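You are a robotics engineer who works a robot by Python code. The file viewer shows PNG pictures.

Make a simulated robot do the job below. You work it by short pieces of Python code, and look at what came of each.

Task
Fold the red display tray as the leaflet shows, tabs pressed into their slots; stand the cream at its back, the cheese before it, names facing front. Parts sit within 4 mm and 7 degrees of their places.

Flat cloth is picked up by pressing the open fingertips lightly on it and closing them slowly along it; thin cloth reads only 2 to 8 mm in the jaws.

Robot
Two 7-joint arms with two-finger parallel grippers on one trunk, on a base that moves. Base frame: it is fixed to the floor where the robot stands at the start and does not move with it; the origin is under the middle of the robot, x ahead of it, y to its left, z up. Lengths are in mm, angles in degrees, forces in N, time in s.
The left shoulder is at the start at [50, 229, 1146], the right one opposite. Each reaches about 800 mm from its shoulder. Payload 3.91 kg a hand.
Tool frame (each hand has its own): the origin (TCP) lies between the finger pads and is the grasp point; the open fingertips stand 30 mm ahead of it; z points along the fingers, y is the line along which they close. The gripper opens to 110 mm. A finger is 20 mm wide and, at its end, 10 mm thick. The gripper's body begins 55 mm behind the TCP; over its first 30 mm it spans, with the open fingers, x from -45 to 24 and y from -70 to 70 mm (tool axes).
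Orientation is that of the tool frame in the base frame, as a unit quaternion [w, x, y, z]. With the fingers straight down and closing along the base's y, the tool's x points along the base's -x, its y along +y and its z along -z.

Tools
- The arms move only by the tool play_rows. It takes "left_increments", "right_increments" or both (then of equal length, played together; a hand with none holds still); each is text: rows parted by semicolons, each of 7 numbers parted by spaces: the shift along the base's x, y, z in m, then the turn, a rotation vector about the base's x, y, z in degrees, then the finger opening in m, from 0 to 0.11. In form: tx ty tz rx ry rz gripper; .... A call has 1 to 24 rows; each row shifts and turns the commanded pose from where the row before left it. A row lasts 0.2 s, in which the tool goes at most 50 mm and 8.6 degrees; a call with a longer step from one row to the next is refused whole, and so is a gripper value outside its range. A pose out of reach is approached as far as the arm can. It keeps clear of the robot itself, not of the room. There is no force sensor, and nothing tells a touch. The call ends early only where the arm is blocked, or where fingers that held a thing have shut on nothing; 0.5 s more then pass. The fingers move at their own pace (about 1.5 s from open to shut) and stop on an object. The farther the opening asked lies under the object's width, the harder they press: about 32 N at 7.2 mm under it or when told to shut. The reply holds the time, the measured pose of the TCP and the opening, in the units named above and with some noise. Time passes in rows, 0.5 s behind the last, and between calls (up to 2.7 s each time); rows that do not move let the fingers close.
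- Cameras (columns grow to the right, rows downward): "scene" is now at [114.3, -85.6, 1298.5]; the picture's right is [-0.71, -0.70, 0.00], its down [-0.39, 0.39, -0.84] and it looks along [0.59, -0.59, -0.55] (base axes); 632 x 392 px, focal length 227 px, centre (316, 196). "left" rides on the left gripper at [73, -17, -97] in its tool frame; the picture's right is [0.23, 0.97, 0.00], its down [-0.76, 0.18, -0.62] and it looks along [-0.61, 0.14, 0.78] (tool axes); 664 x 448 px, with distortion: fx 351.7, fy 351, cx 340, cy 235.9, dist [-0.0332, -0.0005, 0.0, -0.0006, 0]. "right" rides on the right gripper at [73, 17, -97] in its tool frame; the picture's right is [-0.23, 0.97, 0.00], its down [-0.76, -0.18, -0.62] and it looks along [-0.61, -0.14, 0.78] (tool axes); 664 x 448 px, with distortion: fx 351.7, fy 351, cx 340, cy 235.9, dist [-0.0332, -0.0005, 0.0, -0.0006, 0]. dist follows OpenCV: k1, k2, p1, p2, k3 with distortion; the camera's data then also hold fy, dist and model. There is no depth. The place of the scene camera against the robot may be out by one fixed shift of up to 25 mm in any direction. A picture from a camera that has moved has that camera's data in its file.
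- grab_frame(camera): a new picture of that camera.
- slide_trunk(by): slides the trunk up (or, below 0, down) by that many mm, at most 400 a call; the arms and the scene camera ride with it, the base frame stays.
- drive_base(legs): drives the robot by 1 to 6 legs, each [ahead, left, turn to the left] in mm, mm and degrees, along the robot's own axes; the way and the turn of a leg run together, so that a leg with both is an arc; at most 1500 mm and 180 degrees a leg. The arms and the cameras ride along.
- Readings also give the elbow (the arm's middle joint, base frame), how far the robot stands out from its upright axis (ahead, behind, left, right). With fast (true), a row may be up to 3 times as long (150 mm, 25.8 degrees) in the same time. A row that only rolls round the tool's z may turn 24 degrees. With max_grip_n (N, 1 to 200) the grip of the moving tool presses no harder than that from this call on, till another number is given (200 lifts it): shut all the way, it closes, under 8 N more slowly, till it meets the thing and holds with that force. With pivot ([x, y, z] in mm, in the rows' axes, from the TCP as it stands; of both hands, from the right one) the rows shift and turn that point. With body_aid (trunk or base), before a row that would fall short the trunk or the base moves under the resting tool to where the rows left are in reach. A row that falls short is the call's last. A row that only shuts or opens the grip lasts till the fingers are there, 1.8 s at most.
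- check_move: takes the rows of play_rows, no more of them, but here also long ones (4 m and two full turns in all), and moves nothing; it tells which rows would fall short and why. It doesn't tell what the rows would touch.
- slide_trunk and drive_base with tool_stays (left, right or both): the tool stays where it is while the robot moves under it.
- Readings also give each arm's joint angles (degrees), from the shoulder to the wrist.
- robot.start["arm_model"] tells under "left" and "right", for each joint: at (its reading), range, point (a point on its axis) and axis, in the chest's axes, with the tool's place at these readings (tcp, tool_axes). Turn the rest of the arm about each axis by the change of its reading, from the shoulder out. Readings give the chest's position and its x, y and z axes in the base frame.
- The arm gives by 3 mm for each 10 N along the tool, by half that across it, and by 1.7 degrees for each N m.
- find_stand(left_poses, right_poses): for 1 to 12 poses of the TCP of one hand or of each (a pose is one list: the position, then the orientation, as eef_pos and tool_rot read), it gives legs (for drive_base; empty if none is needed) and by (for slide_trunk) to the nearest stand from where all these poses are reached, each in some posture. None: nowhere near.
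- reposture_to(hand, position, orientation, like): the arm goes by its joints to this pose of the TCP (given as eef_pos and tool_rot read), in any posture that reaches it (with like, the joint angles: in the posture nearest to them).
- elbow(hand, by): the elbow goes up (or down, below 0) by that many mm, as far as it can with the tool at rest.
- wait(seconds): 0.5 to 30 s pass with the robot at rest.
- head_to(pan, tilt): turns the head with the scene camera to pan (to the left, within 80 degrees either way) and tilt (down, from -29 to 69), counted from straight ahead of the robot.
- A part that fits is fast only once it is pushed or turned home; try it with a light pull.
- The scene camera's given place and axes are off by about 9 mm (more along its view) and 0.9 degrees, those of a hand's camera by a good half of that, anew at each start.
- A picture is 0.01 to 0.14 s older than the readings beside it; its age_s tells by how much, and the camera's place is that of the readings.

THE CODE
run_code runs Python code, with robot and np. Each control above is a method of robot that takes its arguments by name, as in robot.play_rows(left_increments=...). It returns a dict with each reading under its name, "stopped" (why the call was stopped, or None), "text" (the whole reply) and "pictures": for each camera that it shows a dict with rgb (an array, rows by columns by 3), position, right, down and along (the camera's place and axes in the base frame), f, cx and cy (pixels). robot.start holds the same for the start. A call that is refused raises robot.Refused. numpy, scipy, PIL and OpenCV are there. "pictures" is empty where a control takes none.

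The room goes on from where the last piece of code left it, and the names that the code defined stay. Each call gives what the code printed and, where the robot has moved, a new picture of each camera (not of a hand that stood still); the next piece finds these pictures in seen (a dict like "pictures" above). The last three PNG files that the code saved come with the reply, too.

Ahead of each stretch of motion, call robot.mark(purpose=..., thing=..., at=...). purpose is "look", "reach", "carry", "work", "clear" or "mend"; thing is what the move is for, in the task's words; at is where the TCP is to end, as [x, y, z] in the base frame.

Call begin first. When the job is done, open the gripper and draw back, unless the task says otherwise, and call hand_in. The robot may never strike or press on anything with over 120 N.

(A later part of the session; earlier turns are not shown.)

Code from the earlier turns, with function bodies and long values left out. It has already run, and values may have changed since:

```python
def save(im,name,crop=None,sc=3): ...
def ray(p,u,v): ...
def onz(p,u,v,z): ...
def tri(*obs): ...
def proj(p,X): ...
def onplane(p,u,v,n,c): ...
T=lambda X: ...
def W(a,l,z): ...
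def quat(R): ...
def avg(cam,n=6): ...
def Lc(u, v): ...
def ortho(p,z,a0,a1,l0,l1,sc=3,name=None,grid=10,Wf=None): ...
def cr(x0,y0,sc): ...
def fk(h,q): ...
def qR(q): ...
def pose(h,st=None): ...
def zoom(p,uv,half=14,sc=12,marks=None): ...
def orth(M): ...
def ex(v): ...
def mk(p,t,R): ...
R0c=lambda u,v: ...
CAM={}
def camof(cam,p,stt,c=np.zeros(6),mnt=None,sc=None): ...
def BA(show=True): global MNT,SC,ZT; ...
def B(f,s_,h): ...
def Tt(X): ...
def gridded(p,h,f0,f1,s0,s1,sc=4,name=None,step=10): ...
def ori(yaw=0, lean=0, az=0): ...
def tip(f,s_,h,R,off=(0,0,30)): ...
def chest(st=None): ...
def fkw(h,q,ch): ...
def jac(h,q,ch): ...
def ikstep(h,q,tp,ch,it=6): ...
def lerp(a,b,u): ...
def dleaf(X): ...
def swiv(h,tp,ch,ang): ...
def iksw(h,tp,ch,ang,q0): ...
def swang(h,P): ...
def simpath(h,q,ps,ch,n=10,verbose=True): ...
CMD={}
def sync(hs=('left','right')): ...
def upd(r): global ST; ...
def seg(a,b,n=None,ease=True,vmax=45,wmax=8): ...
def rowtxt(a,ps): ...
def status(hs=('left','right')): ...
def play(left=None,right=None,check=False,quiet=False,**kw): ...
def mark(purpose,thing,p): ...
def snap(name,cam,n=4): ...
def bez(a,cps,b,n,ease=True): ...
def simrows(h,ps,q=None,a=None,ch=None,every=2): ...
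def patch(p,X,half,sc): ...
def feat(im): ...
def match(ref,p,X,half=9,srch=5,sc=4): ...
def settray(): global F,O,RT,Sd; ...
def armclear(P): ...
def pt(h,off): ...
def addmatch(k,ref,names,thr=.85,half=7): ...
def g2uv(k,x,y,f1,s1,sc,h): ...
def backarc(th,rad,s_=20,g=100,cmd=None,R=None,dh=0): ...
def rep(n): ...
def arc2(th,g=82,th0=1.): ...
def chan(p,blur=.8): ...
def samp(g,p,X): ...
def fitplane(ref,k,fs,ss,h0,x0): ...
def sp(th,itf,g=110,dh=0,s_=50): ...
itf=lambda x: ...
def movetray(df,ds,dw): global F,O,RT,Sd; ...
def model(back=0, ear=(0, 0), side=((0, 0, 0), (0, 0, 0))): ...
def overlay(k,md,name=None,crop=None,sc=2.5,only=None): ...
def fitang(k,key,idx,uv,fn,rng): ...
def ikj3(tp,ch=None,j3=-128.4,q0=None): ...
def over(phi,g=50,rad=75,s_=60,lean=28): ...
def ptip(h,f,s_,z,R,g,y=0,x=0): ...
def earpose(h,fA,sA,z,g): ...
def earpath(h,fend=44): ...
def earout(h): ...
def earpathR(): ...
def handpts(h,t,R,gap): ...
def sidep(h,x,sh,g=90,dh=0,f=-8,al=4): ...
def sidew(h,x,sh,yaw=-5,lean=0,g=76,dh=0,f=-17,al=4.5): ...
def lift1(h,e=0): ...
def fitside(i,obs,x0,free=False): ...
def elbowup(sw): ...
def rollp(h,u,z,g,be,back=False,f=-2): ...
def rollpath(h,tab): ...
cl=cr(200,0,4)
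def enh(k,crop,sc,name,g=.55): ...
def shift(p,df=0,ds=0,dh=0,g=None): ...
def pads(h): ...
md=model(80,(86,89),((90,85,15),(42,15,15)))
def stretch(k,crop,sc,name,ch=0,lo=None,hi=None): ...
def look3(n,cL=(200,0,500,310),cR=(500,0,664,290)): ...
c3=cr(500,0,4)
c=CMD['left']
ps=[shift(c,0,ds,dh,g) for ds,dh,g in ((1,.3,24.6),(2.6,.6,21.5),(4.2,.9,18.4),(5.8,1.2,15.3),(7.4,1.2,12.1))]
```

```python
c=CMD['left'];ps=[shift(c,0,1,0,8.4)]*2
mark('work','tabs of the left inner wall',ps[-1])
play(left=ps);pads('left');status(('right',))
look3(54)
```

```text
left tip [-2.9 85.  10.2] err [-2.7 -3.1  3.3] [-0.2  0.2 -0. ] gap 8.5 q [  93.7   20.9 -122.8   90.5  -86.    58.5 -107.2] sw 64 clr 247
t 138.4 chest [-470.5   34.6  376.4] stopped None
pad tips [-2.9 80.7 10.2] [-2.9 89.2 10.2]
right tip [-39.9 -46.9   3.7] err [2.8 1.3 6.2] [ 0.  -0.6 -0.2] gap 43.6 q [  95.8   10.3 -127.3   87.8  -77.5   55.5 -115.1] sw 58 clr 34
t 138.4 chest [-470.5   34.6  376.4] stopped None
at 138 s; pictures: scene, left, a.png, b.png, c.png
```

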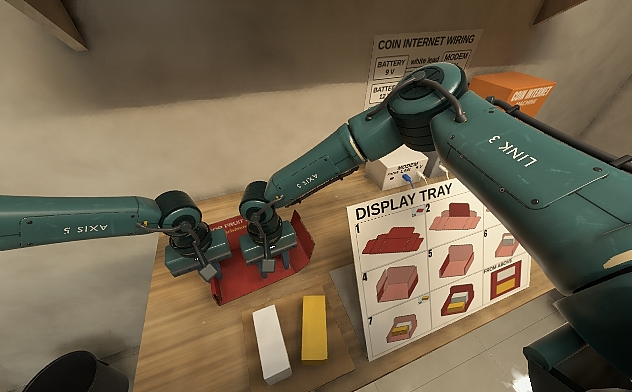

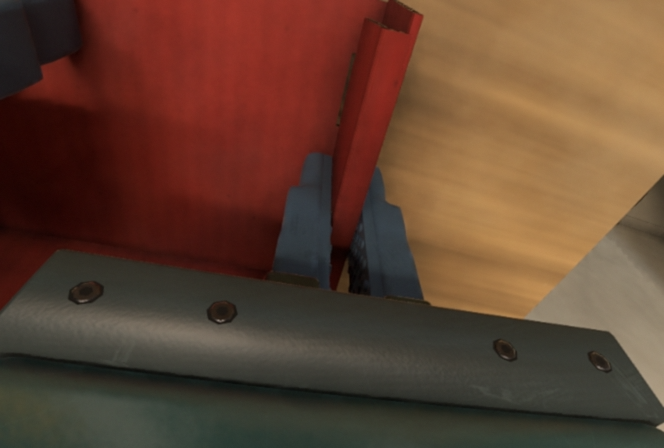

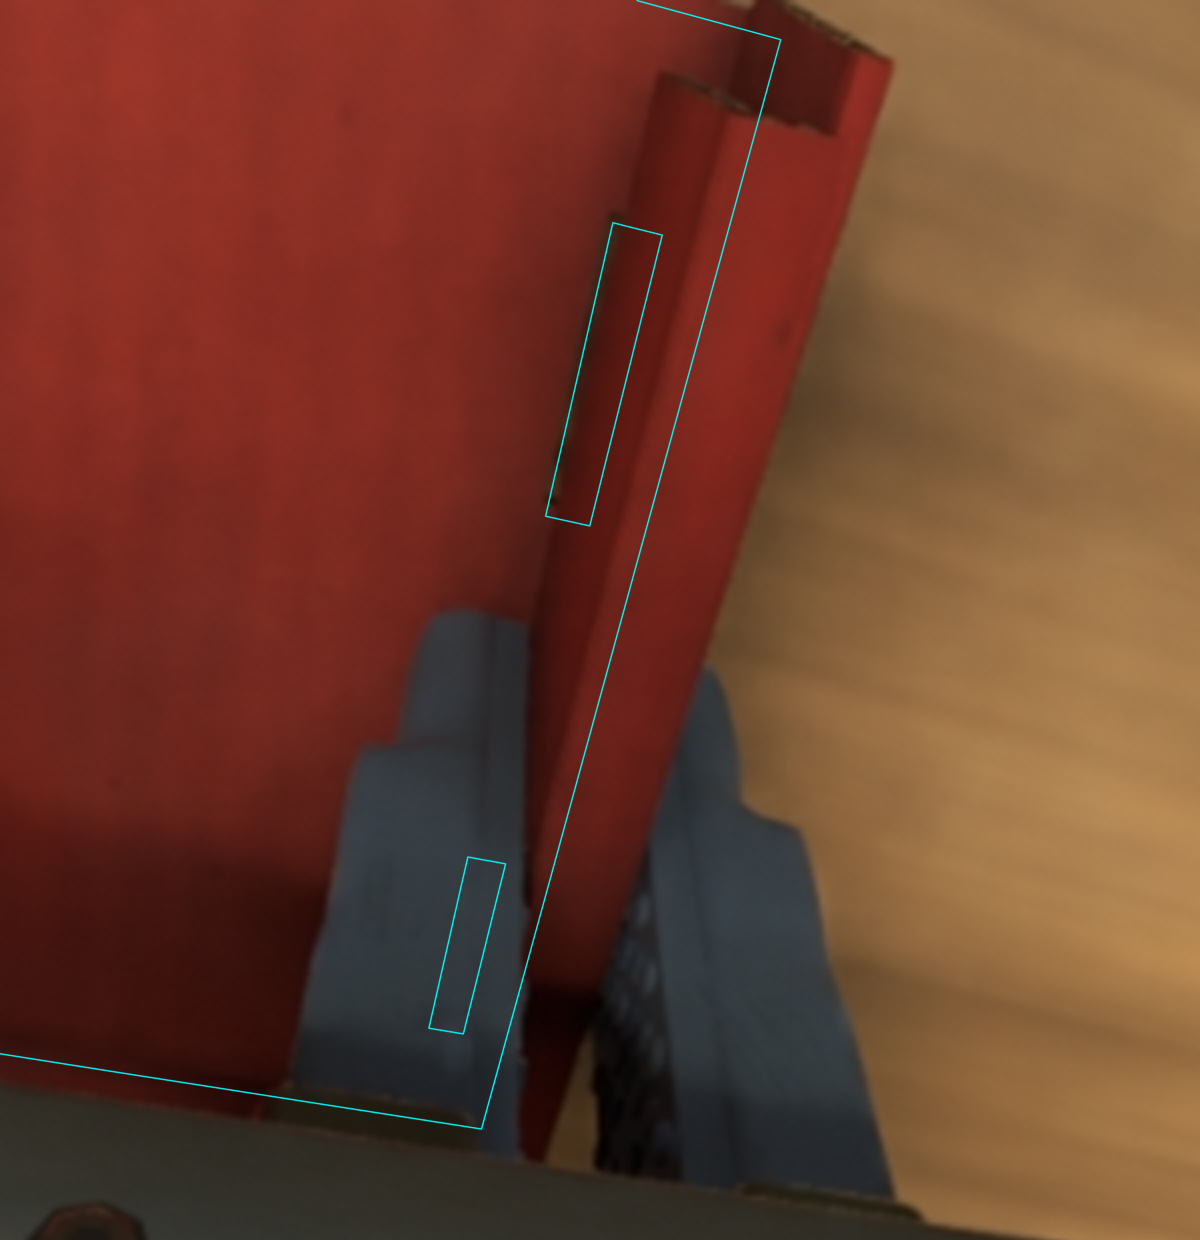

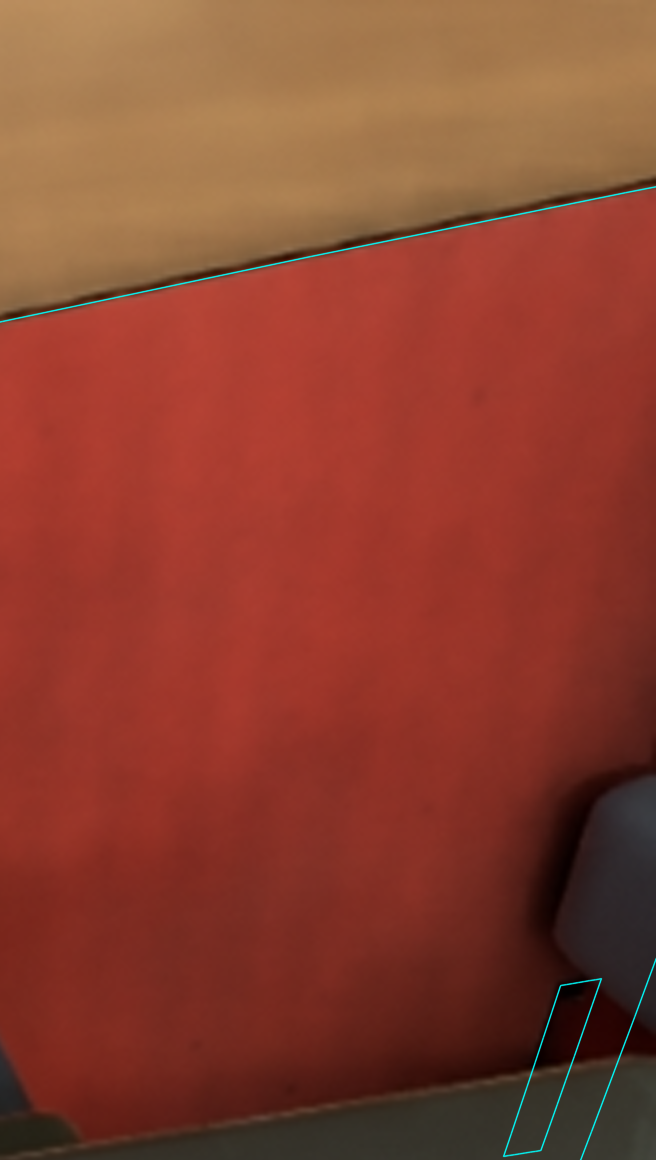

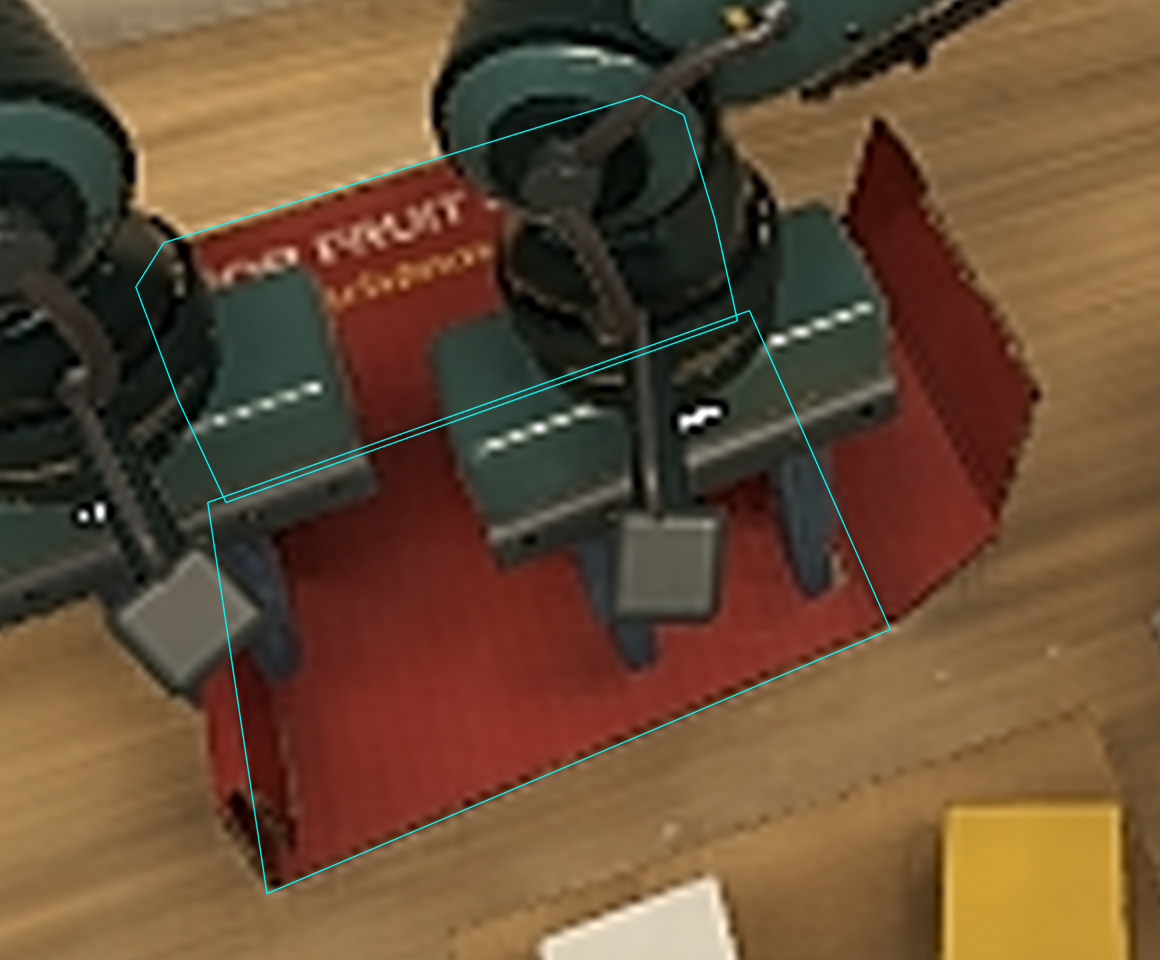

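```python
snap('L54','left',10);snap('R54','right',10)
enh('L54',(315,0,435,165),8,'a.png',.6);enh('R54',(604,180,664,295),10,'b.png',.5);enh('L53',(315,0,435,165),8,'c.png',.6)
```

```text
at 138 s; pictures: a.png, b.png, c.png
```

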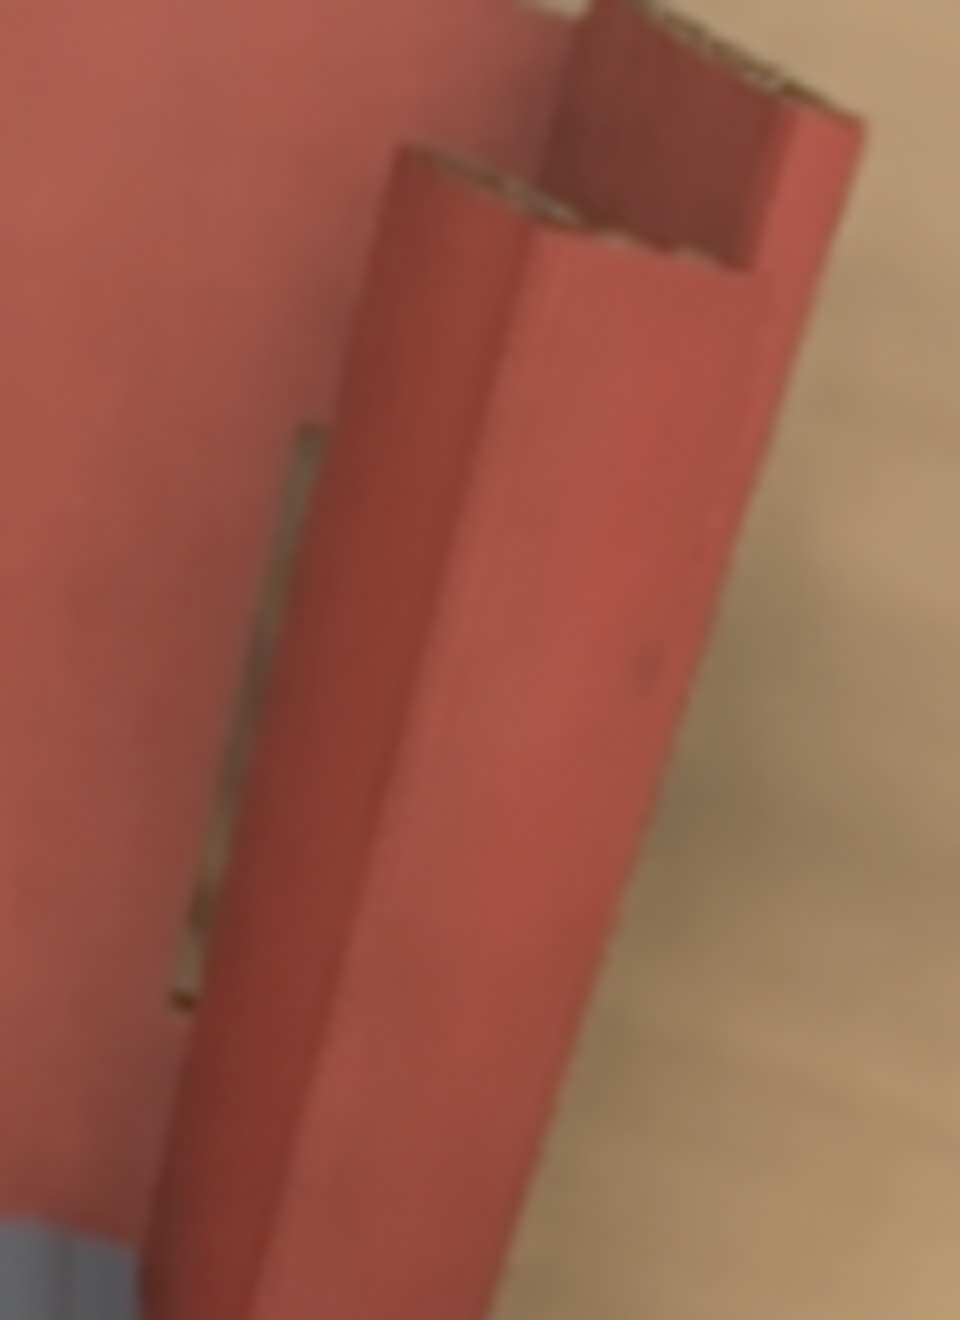

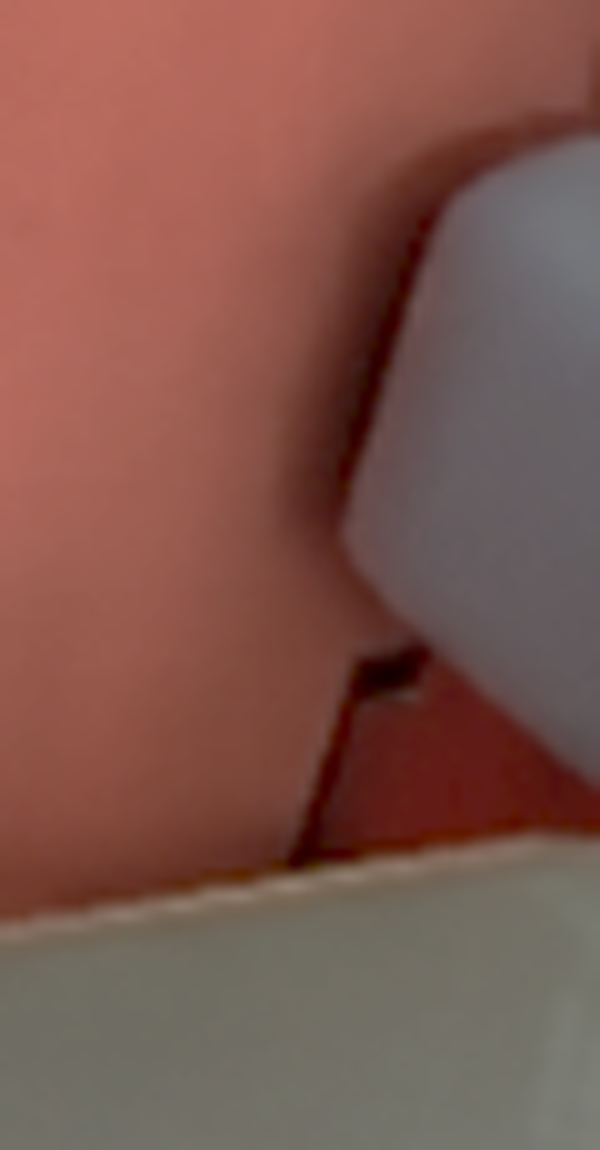

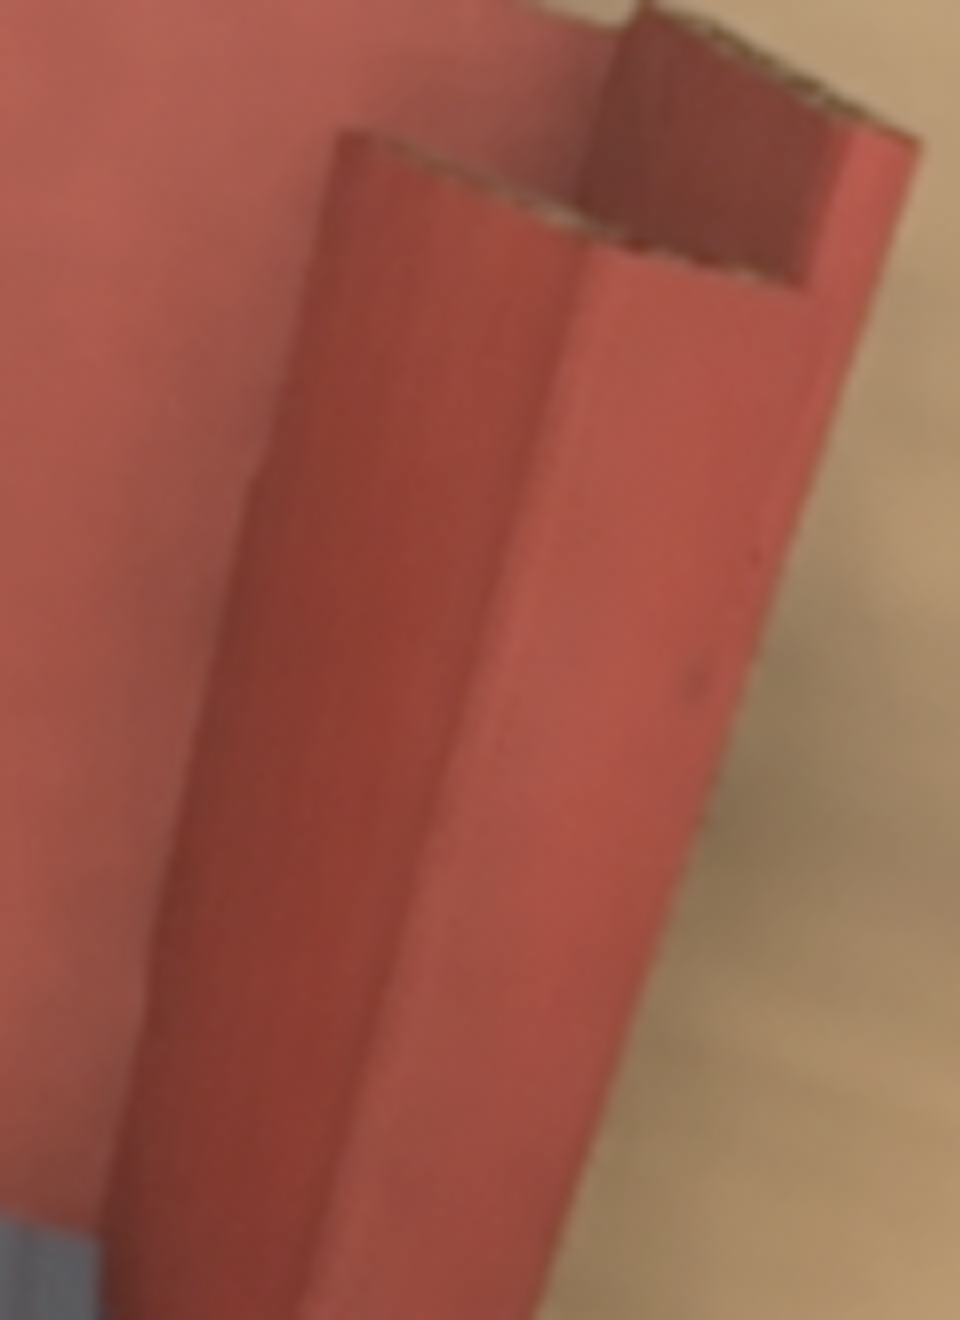

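```python
c=CMD['left'];ps=[shift(c,0,0,-1.2,5.3),shift(c,0,0,-2.6,5.3),shift(c,0,0,-4,5.3)]
mark('work','tabs of the left inner wall',ps[-1])
play(left=ps);pads('left');status(('right',))
snap('L55','left',8);snap('R55','right',8);snap('S55','scene')
enh('L55',(315,0,435,165),8,'a.png',.6);enh('R55',(604,180,664,295),10,'b.png',.5)
overlay('S55',md,'c.png',(185,195,330,315),8,only=('base','back'));
```

```text
left tip [-2.9 85.  10.1] err [-2.7 -3.1  7.2] [-0.2  0.2 -0. ] gap 8.6 q [  93.6   20.8 -122.7   90.3  -86.    58.6 -107.4] sw 64 clr 247
t 139.0 chest [-471.7   35.3  376.6] stopped None
pad tips [-2.9 80.7 10.1] [-2.9 89.3 10.1]
right tip [-39.8 -46.9   3.8] err [2.8 1.3 6.3] [ 0.1 -0.9 -0.2] gap 43.6 q [  95.8   10.3 -127.4   87.7  -77.5   55.5 -115.1] sw 58 clr 34
t 139.0 chest [-471.7   35.3  376.6] stopped None
at 139 s; pictures: scene, a.png, b.png, c.png
```

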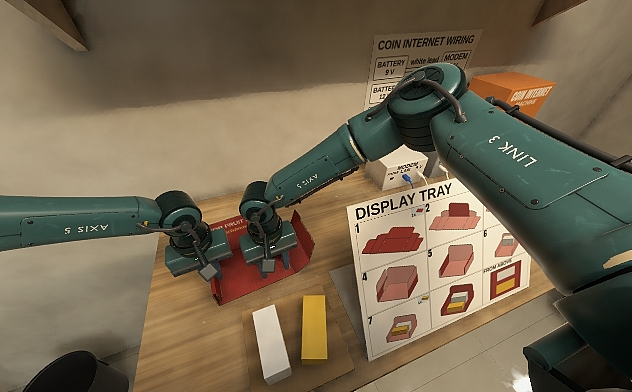

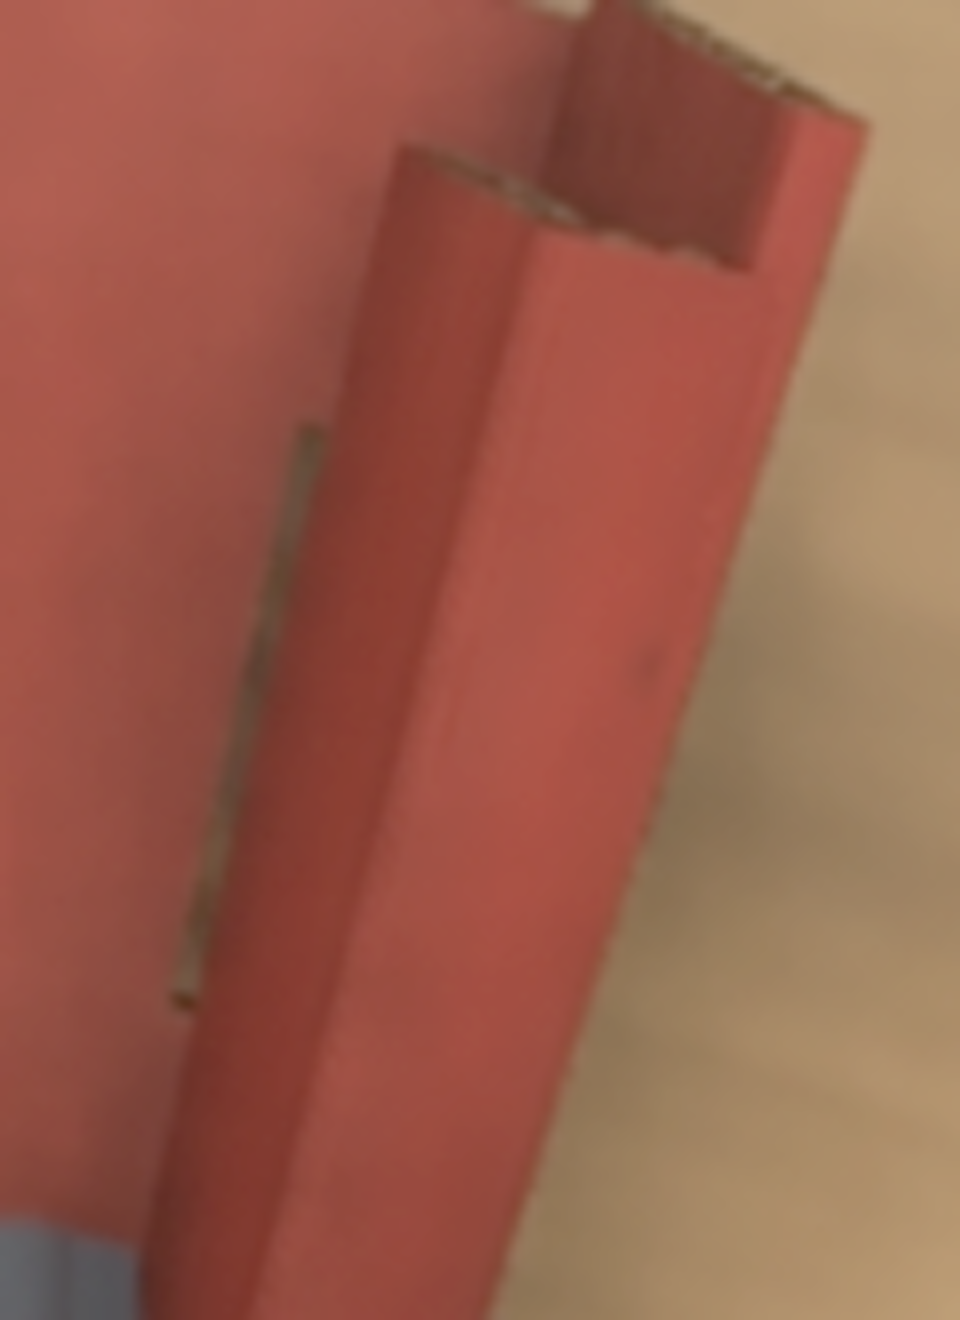

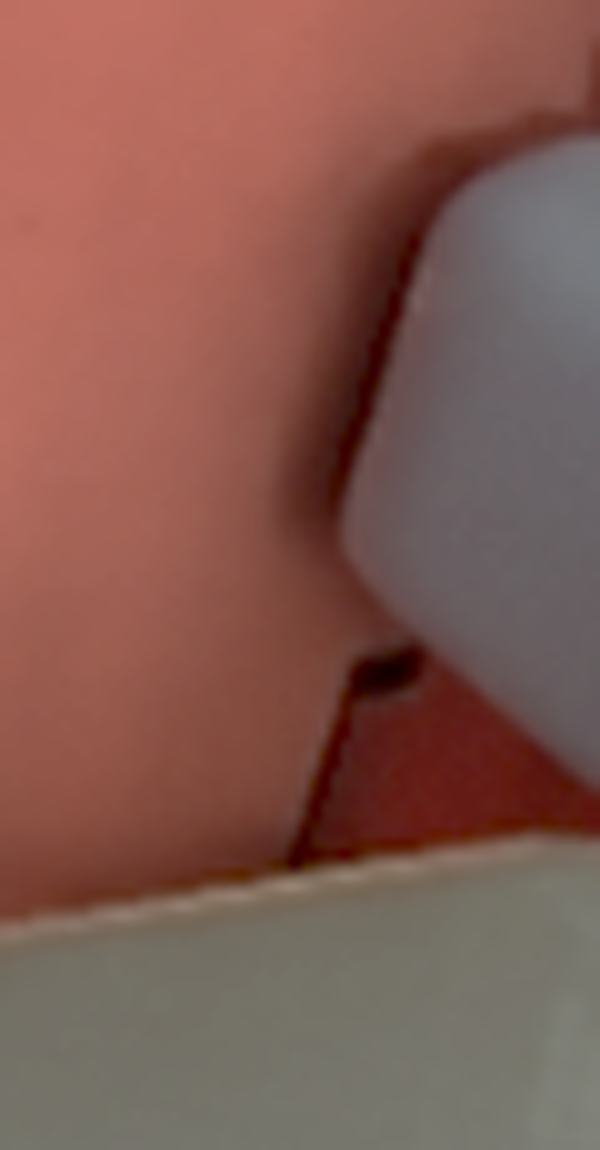

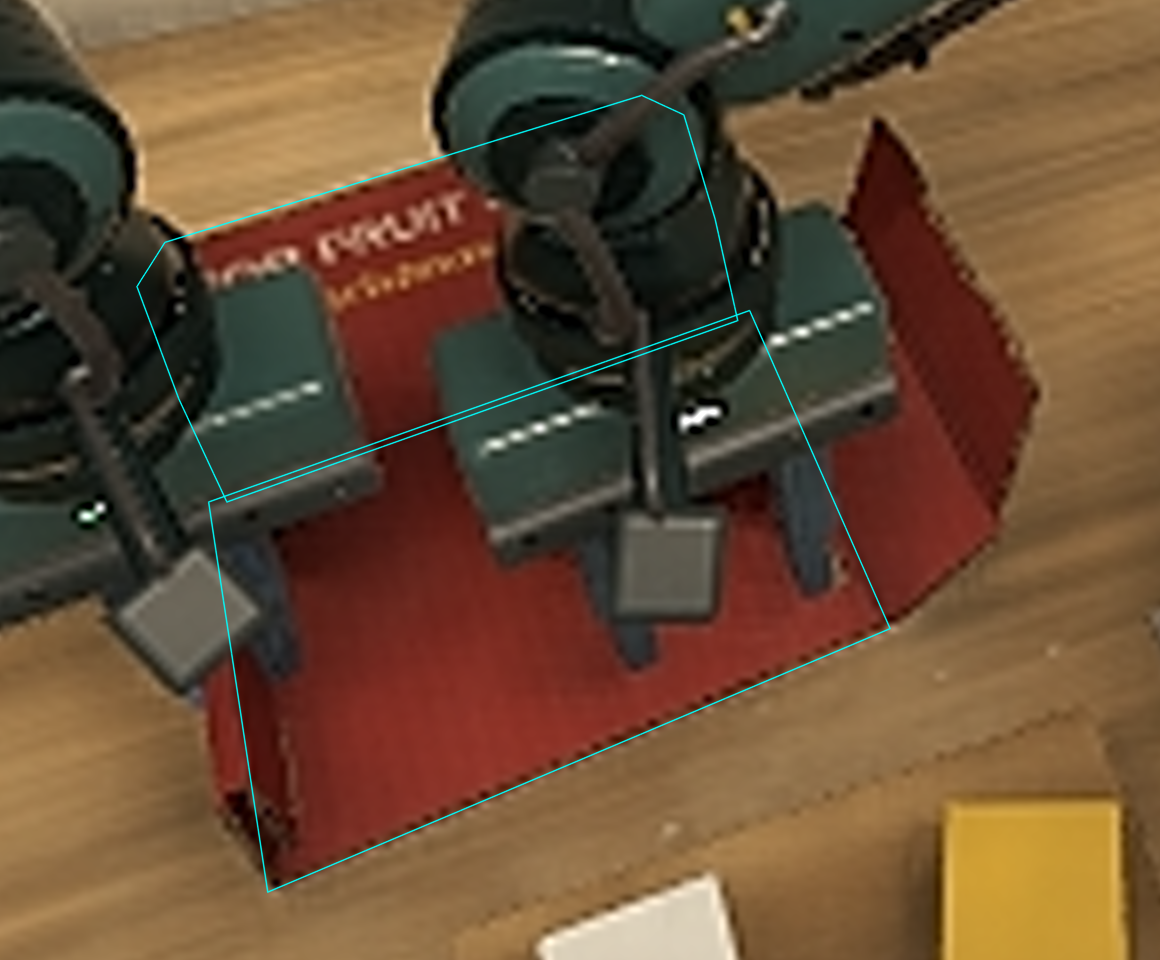

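```python
def rollpath2(h,tab):
    out=[];e=lambda a:np.array([np.cos(np.radians(a)),np.sin(np.radians(a))])
    for t1,ts,ps,r,be,clr in tab:
        c1=np.array([88,1.5])+49.3*e(t1);c2=c1+6.5*e(ts);back=ps<180-be
        pad=c2+r*e(ps)+2.3*e(ps-90)+(10*e(-be) if back else 0)
        if clr is None: g=46
        else:
            g=30
            for _ in range(4): g=(89.5+clr+(pad[1]-g*np.sin(np.radians(be))-1.5)/np.tan(np.radians(t1))-pad[0])/np.cos(np.radians(be))
            g=max(g,(c1+[1.5+clr,0]-pad)@e(-be))
        print((t1,ts,ps),pad.round(1),round(g,1),be);out.append(rollp(h,pad[0],pad[1],round(g,1),be))
    return out
ROLL2=[(42,57,72,37,15,None),(46,63,78,37,15,None),(53,77,91,37,15,None),(61,95,107,37,15,None),(69,113,125,37,15,None),(77,131,143,37,15,None),(82,147,159,37,15,None),(85,163,173,27,15,7),(86,178,186,26,15,4),(86,190,200,26,15,2),(86,200,214,26,14,1),(86.5,205,228,26,11,.5),(87,205,238,28,7,.5),(87.5,205,244,34,3,.5),(88,203,248,42,0,.5)]
rr=rollpath2('right',ROLL2)
c=CMD['right'];goal=rollp('right',153,72,46,15,True)
up=ptip('right',-30,-62,80,ori(0,6,-60),46);ov=rollp('right',140,104,46,14,True,f=-6)
hop=bez(c,[ptip('right',-41,-48,90,c[1],46)[0],ptip('right',-25,-70,135,c[1],46)[0],rollp('right',160,135,46,15,True)[0]],goal,12)
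for p in hop: print(Tt(p[0]+p[1]@[0,-33,30]),Tt(p[0]+p[1]@[0,33,30]))
q=simrows('right',hop+rr[1:])
print(play(right=hop+rr[1:13],check=True))
```

```text
(42, 57, 72) [151.5  71.8] 46 15
(46, 63, 78) [144.8  75.9] 46 15
(53, 77, 91) [130.4  81.7] 46 15
(61, 95, 107) [112.4  84.6] 46 15
(69, 113, 125) [93.4 82.5] 46 15
(77, 131, 143) [76.3 76. ] 46 15
(82, 147, 159) [65.4 66.7] 46 15
(85, 163, 173) [59.6 58.1] 42.4 15
(86, 178, 186) [58.8 50.5] 38.7 15
(86, 190, 200) [59.8 42.8] 35.1 15
(86, 200, 214) [62.5 35.8] 30.8 14
(86.5, 205, 228) [66.  30.2] 25.9 11
(87, 205, 238) [67.9 25.5] 23.4 7
(87.5, 205, 244) [67.3 18.5] 23.4 3
(88, 203, 248) [65.9 10.2] 25.8 0
[-42.2 -80.9   5.9] [-42.6 -14.9   6.5]
[-41.2 -81.1  23.9] [-41.6 -15.1  25.8]
[-39.  -83.8  47.6] [-39.2 -17.9  51.2]
[-35.3 -91.   70. ] [-35.5 -25.2  75.3]
[ -30.3 -104.6   88.7] [-30.4 -39.   95.7]
[ -24.4 -124.   101. ] [-24.5 -58.6 109.6]
[ -18.4 -146.6  106.1] [-18.5 -81.4 116.4]
[ -12.9 -169.9  104.7] [ -12.9 -105.   116.6]
[  -7.9 -192.2   96.7] [  -7.9 -127.6  110.3]
[  -3.9 -210.3   80.8] [  -3.9 -146.1   96.1]
[  -2.2 -216.5   63.3] [  -2.2 -152.6   79.8]
[  -2.  -216.2   54.4] [  -2.  -152.4   71.5]
  [-41.4 -48.1  24.8] [  98.1   12.7 -125.9   90.3  -75.9   56.2 -116.1] sw 59 [ 42.1 114.2  -0.  -18.7  -1.1]
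  [-35.5 -58.1  72.6] [ 103.    18.2 -123.    94.4  -72.9   58.1 -118.7] sw 61 [ 65.   92.   -0.  -24.8  -1.5]
  [-24.5 -91.3 105.3] [ 106.    26.  -121.5   96.4  -70.5   59.8 -125. ] sw 63 [ 84.7  52.4  -0.1 -24.8  -1.5]
  [ -12.9 -137.4  110.6] [ 105.9   34.  -121.4   96.   -69.4   60.  -133.4] sw 65 [ 87.2  31.4  -0.1 -24.8  -1.5]
  [  -3.9 -178.2   88.5] [ 102.5   39.9 -121.7   93.3  -69.1   57.8 -142.1] sw 66 [ 68.6  43.5  -0.1 -24.7  -1.5]
  [  -2.  -184.3   63. ] [  99.    40.6 -122.    91.5  -69.4   54.6 -145. ] sw 66 [50.6 57.9 -0.  -8.7 -0.5]
  [  -2.  -152.1   75.2] [ 100.3   37.  -121.3   92.7  -69.5   54.5 -140. ] sw 66 [ 60.9  49.2  -0.  -15.5  -0. ]
  [  -2.  -115.1   76.1] [ 100.1   32.1 -120.8   92.6  -70.    53.4 -135. ] sw 66 [ 64.7  52.9  -0.  -19.   -0. ]
  [ -2.  -87.   60.2] [  98.1   27.5 -121.    91.   -71.1   51.1 -131.7] sw 65 [ 58.   68.3  -0.  -14.4  -0. ]
  [ -2.  -76.9  45. ] [  96.3   25.5 -121.5   89.6  -72.    49.6 -130.8] sw 65 [50.6 79.5 -0.  -7.6 -0. ]
  [ -2.  -76.8  31.6] [  95.2   24.2 -122.4   88.5  -73.1   48.9 -130.2] sw 64 [45.1 86.  -0.  -6.  -1. ]
  [ -2.  -78.9  23.6] [  96.6   19.2 -125.3   87.   -75.8   51.7 -125. ] sw 60 [48.7 97.2 -0.1 -3.6 -4. ]
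  [ -2.  -78.2   9.7] [  96.5   13.4 -128.    84.1  -77.9   54.8 -120.6] sw 57 [ 46.5 114.6  -0.   -7.9  -3. ]
right min [ 34.2  31.4  -0.1 -24.9  -4. ] q [  96.5   13.4 -128.    84.1  -77.9   54.8 -120.6] sw 57
every row is in reach
at 139 s; pictures: scene
```

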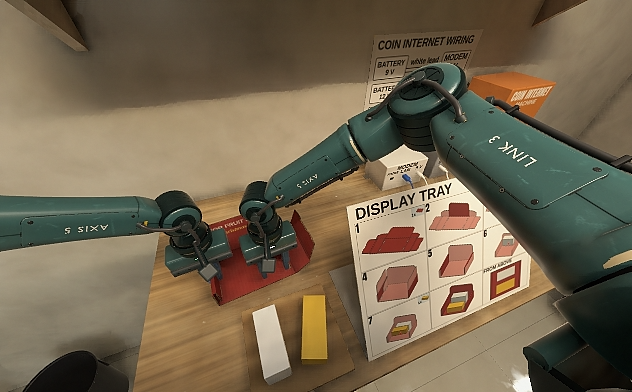

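```python
mark('reach','right side flap of the tray',hop[-1])
play(right=hop,left=[shift(CMD['left'],0,0,0,2)]);pads('right')
for k,c_ in (('L','left'),('R','right'),('S','scene')): snap(k+'56',c_,8)
md=model(83,(90,89),((90,90,90),(42,15,15)))
overlay('R56',md,'a.png',None,2,only=('base','side1','slot1','ear1'))
enh('L56',(315,0,435,165),8,'b.png',.6)
overlay('S56',md,'c.png',(185,175,350,315),7,only=('base','back'));
```

```text
left tip [-2.1 85.6  9.1] err [-1.9 -2.5  6.2] [-0.1 -0.   0.1] gap 8.6 q [  93.6   20.9 -122.7   90.4  -86.    58.5 -107.4] sw 64 clr 247
right tip [  -0.9 -184.3   64. ] err [ 1.1 -0.   1. ] [-0.3 -0.3  0.2] gap 46.5 q [  99.5   40.6 -122.5   91.9  -69.5   54.3 -144.8] sw 66 clr 52
t 141.9 chest [-471.2   35.2  376.5] stopped None
pad tips [  -0.8 -206.8   58. ] [  -1.  -161.8   69.9]
at 142 s; pictures: scene, right, a.png, b.png, c.png
```

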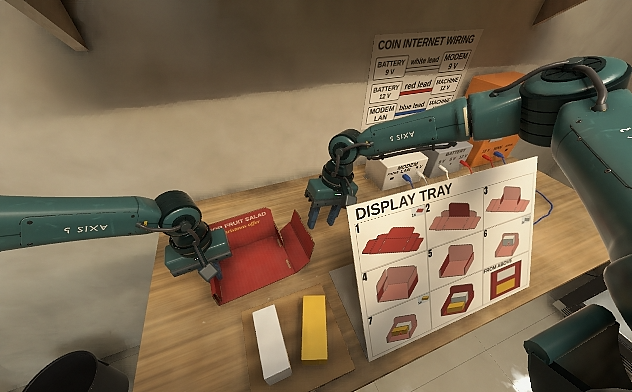

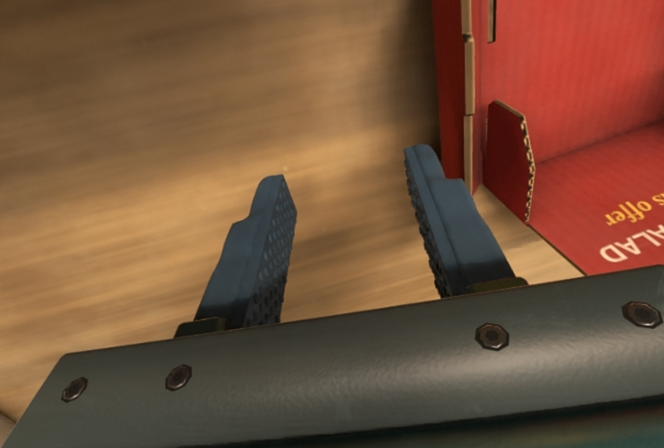

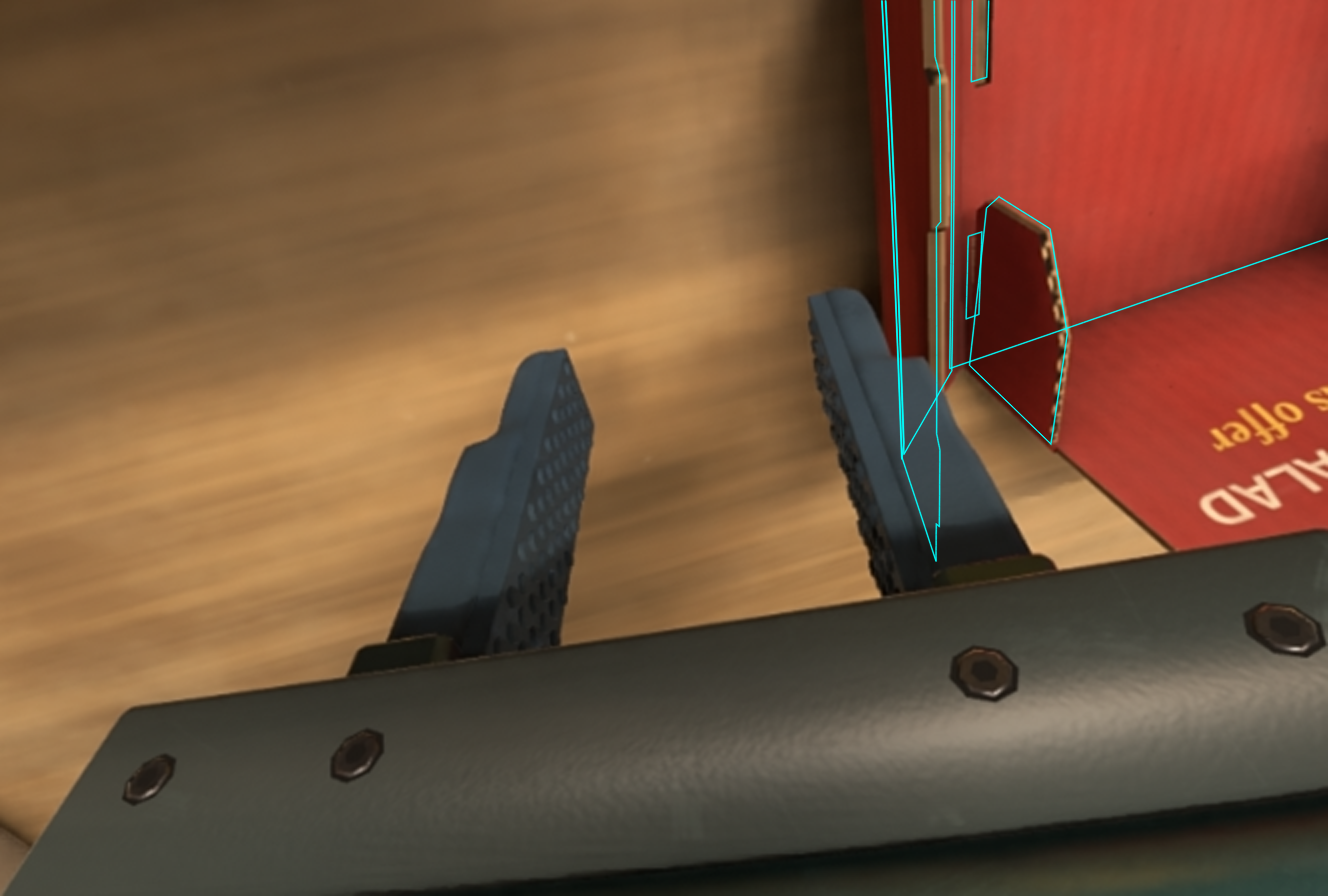

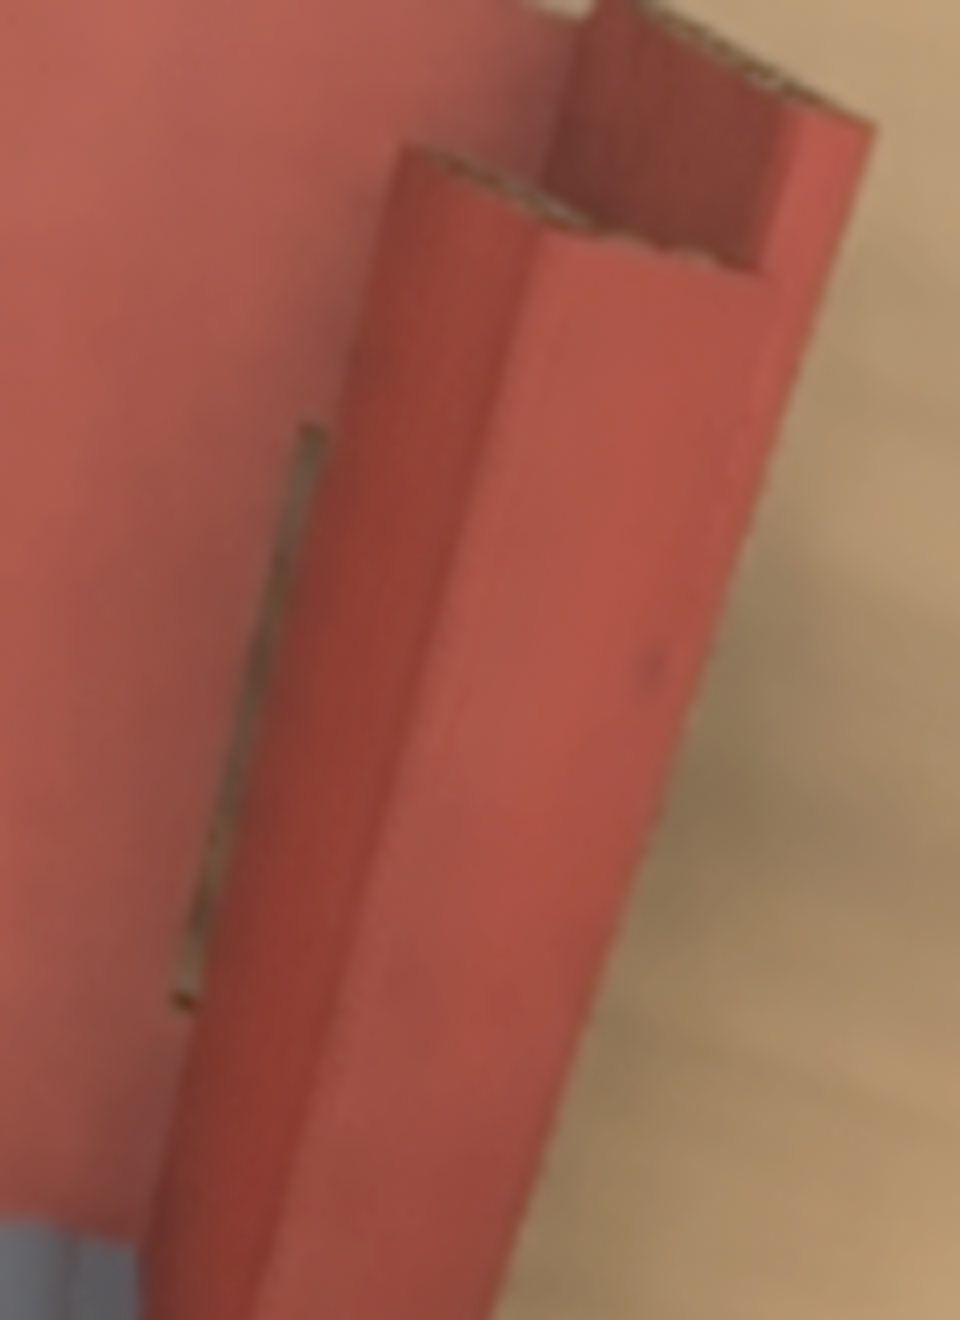

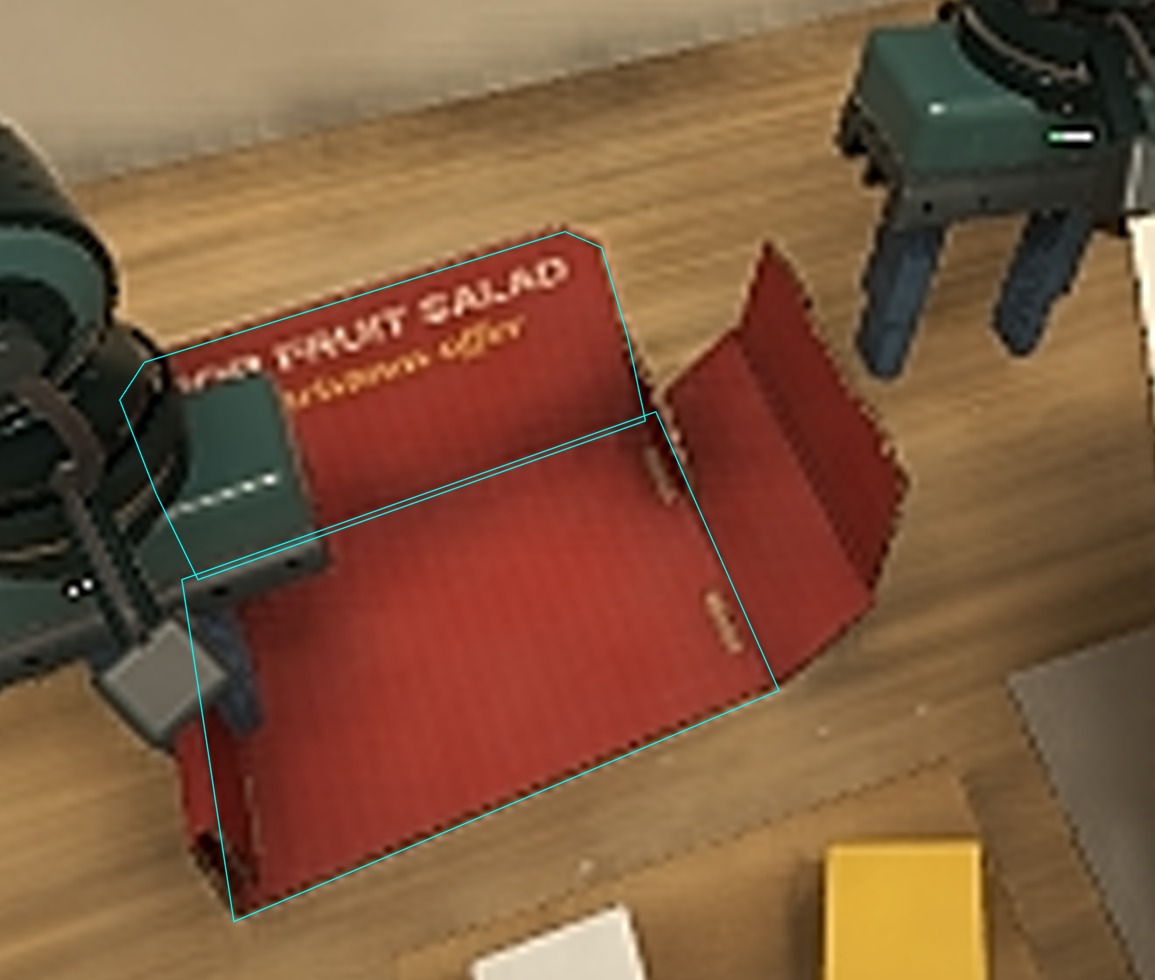

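```python
mark('work','right side wall of the tray',rr[8])
play(right=rr[1:9]);pads('right');status(('left',))
for k,c_ in (('L','left'),('R','right'),('S','scene')): snap(k+'57',c_)
overlay('R57',md,'a.png',(180,0,520,310),3.5,only=('base',))
overlay('L57',md,'b.png',(0,0,450,310),2.5,only=('base',))
overlay('S57',md,'c.png',(185,175,350,315),7,only=('base','back'));
```

```text
right tip [  0.3 -76.8  45.2] err [2.3 0.1 0.2] [ 0.1 -0.2  0.2] gap 38.8 q [  96.3   25.5 -121.5   89.5  -72.3   49.4 -131. ] sw 65 clr 51
t 143.7 chest [-470.9   34.1  376.6] stopped None
pad tips [  0.4 -95.6  40.2] [  0.2 -58.1  50.2]
left tip [-1.8 85.7  9.1] err [-1.6 -2.3  6.2] [ 0.  -0.1  0.1] gap 8.6 q [  93.5   20.8 -122.7   90.2  -86.1   58.5 -107.3] sw 64 clr 247
t 143.7 chest [-470.9   34.1  376.6] stopped None
at 144 s; pictures: scene, right, a.png, b.png, c.png
```

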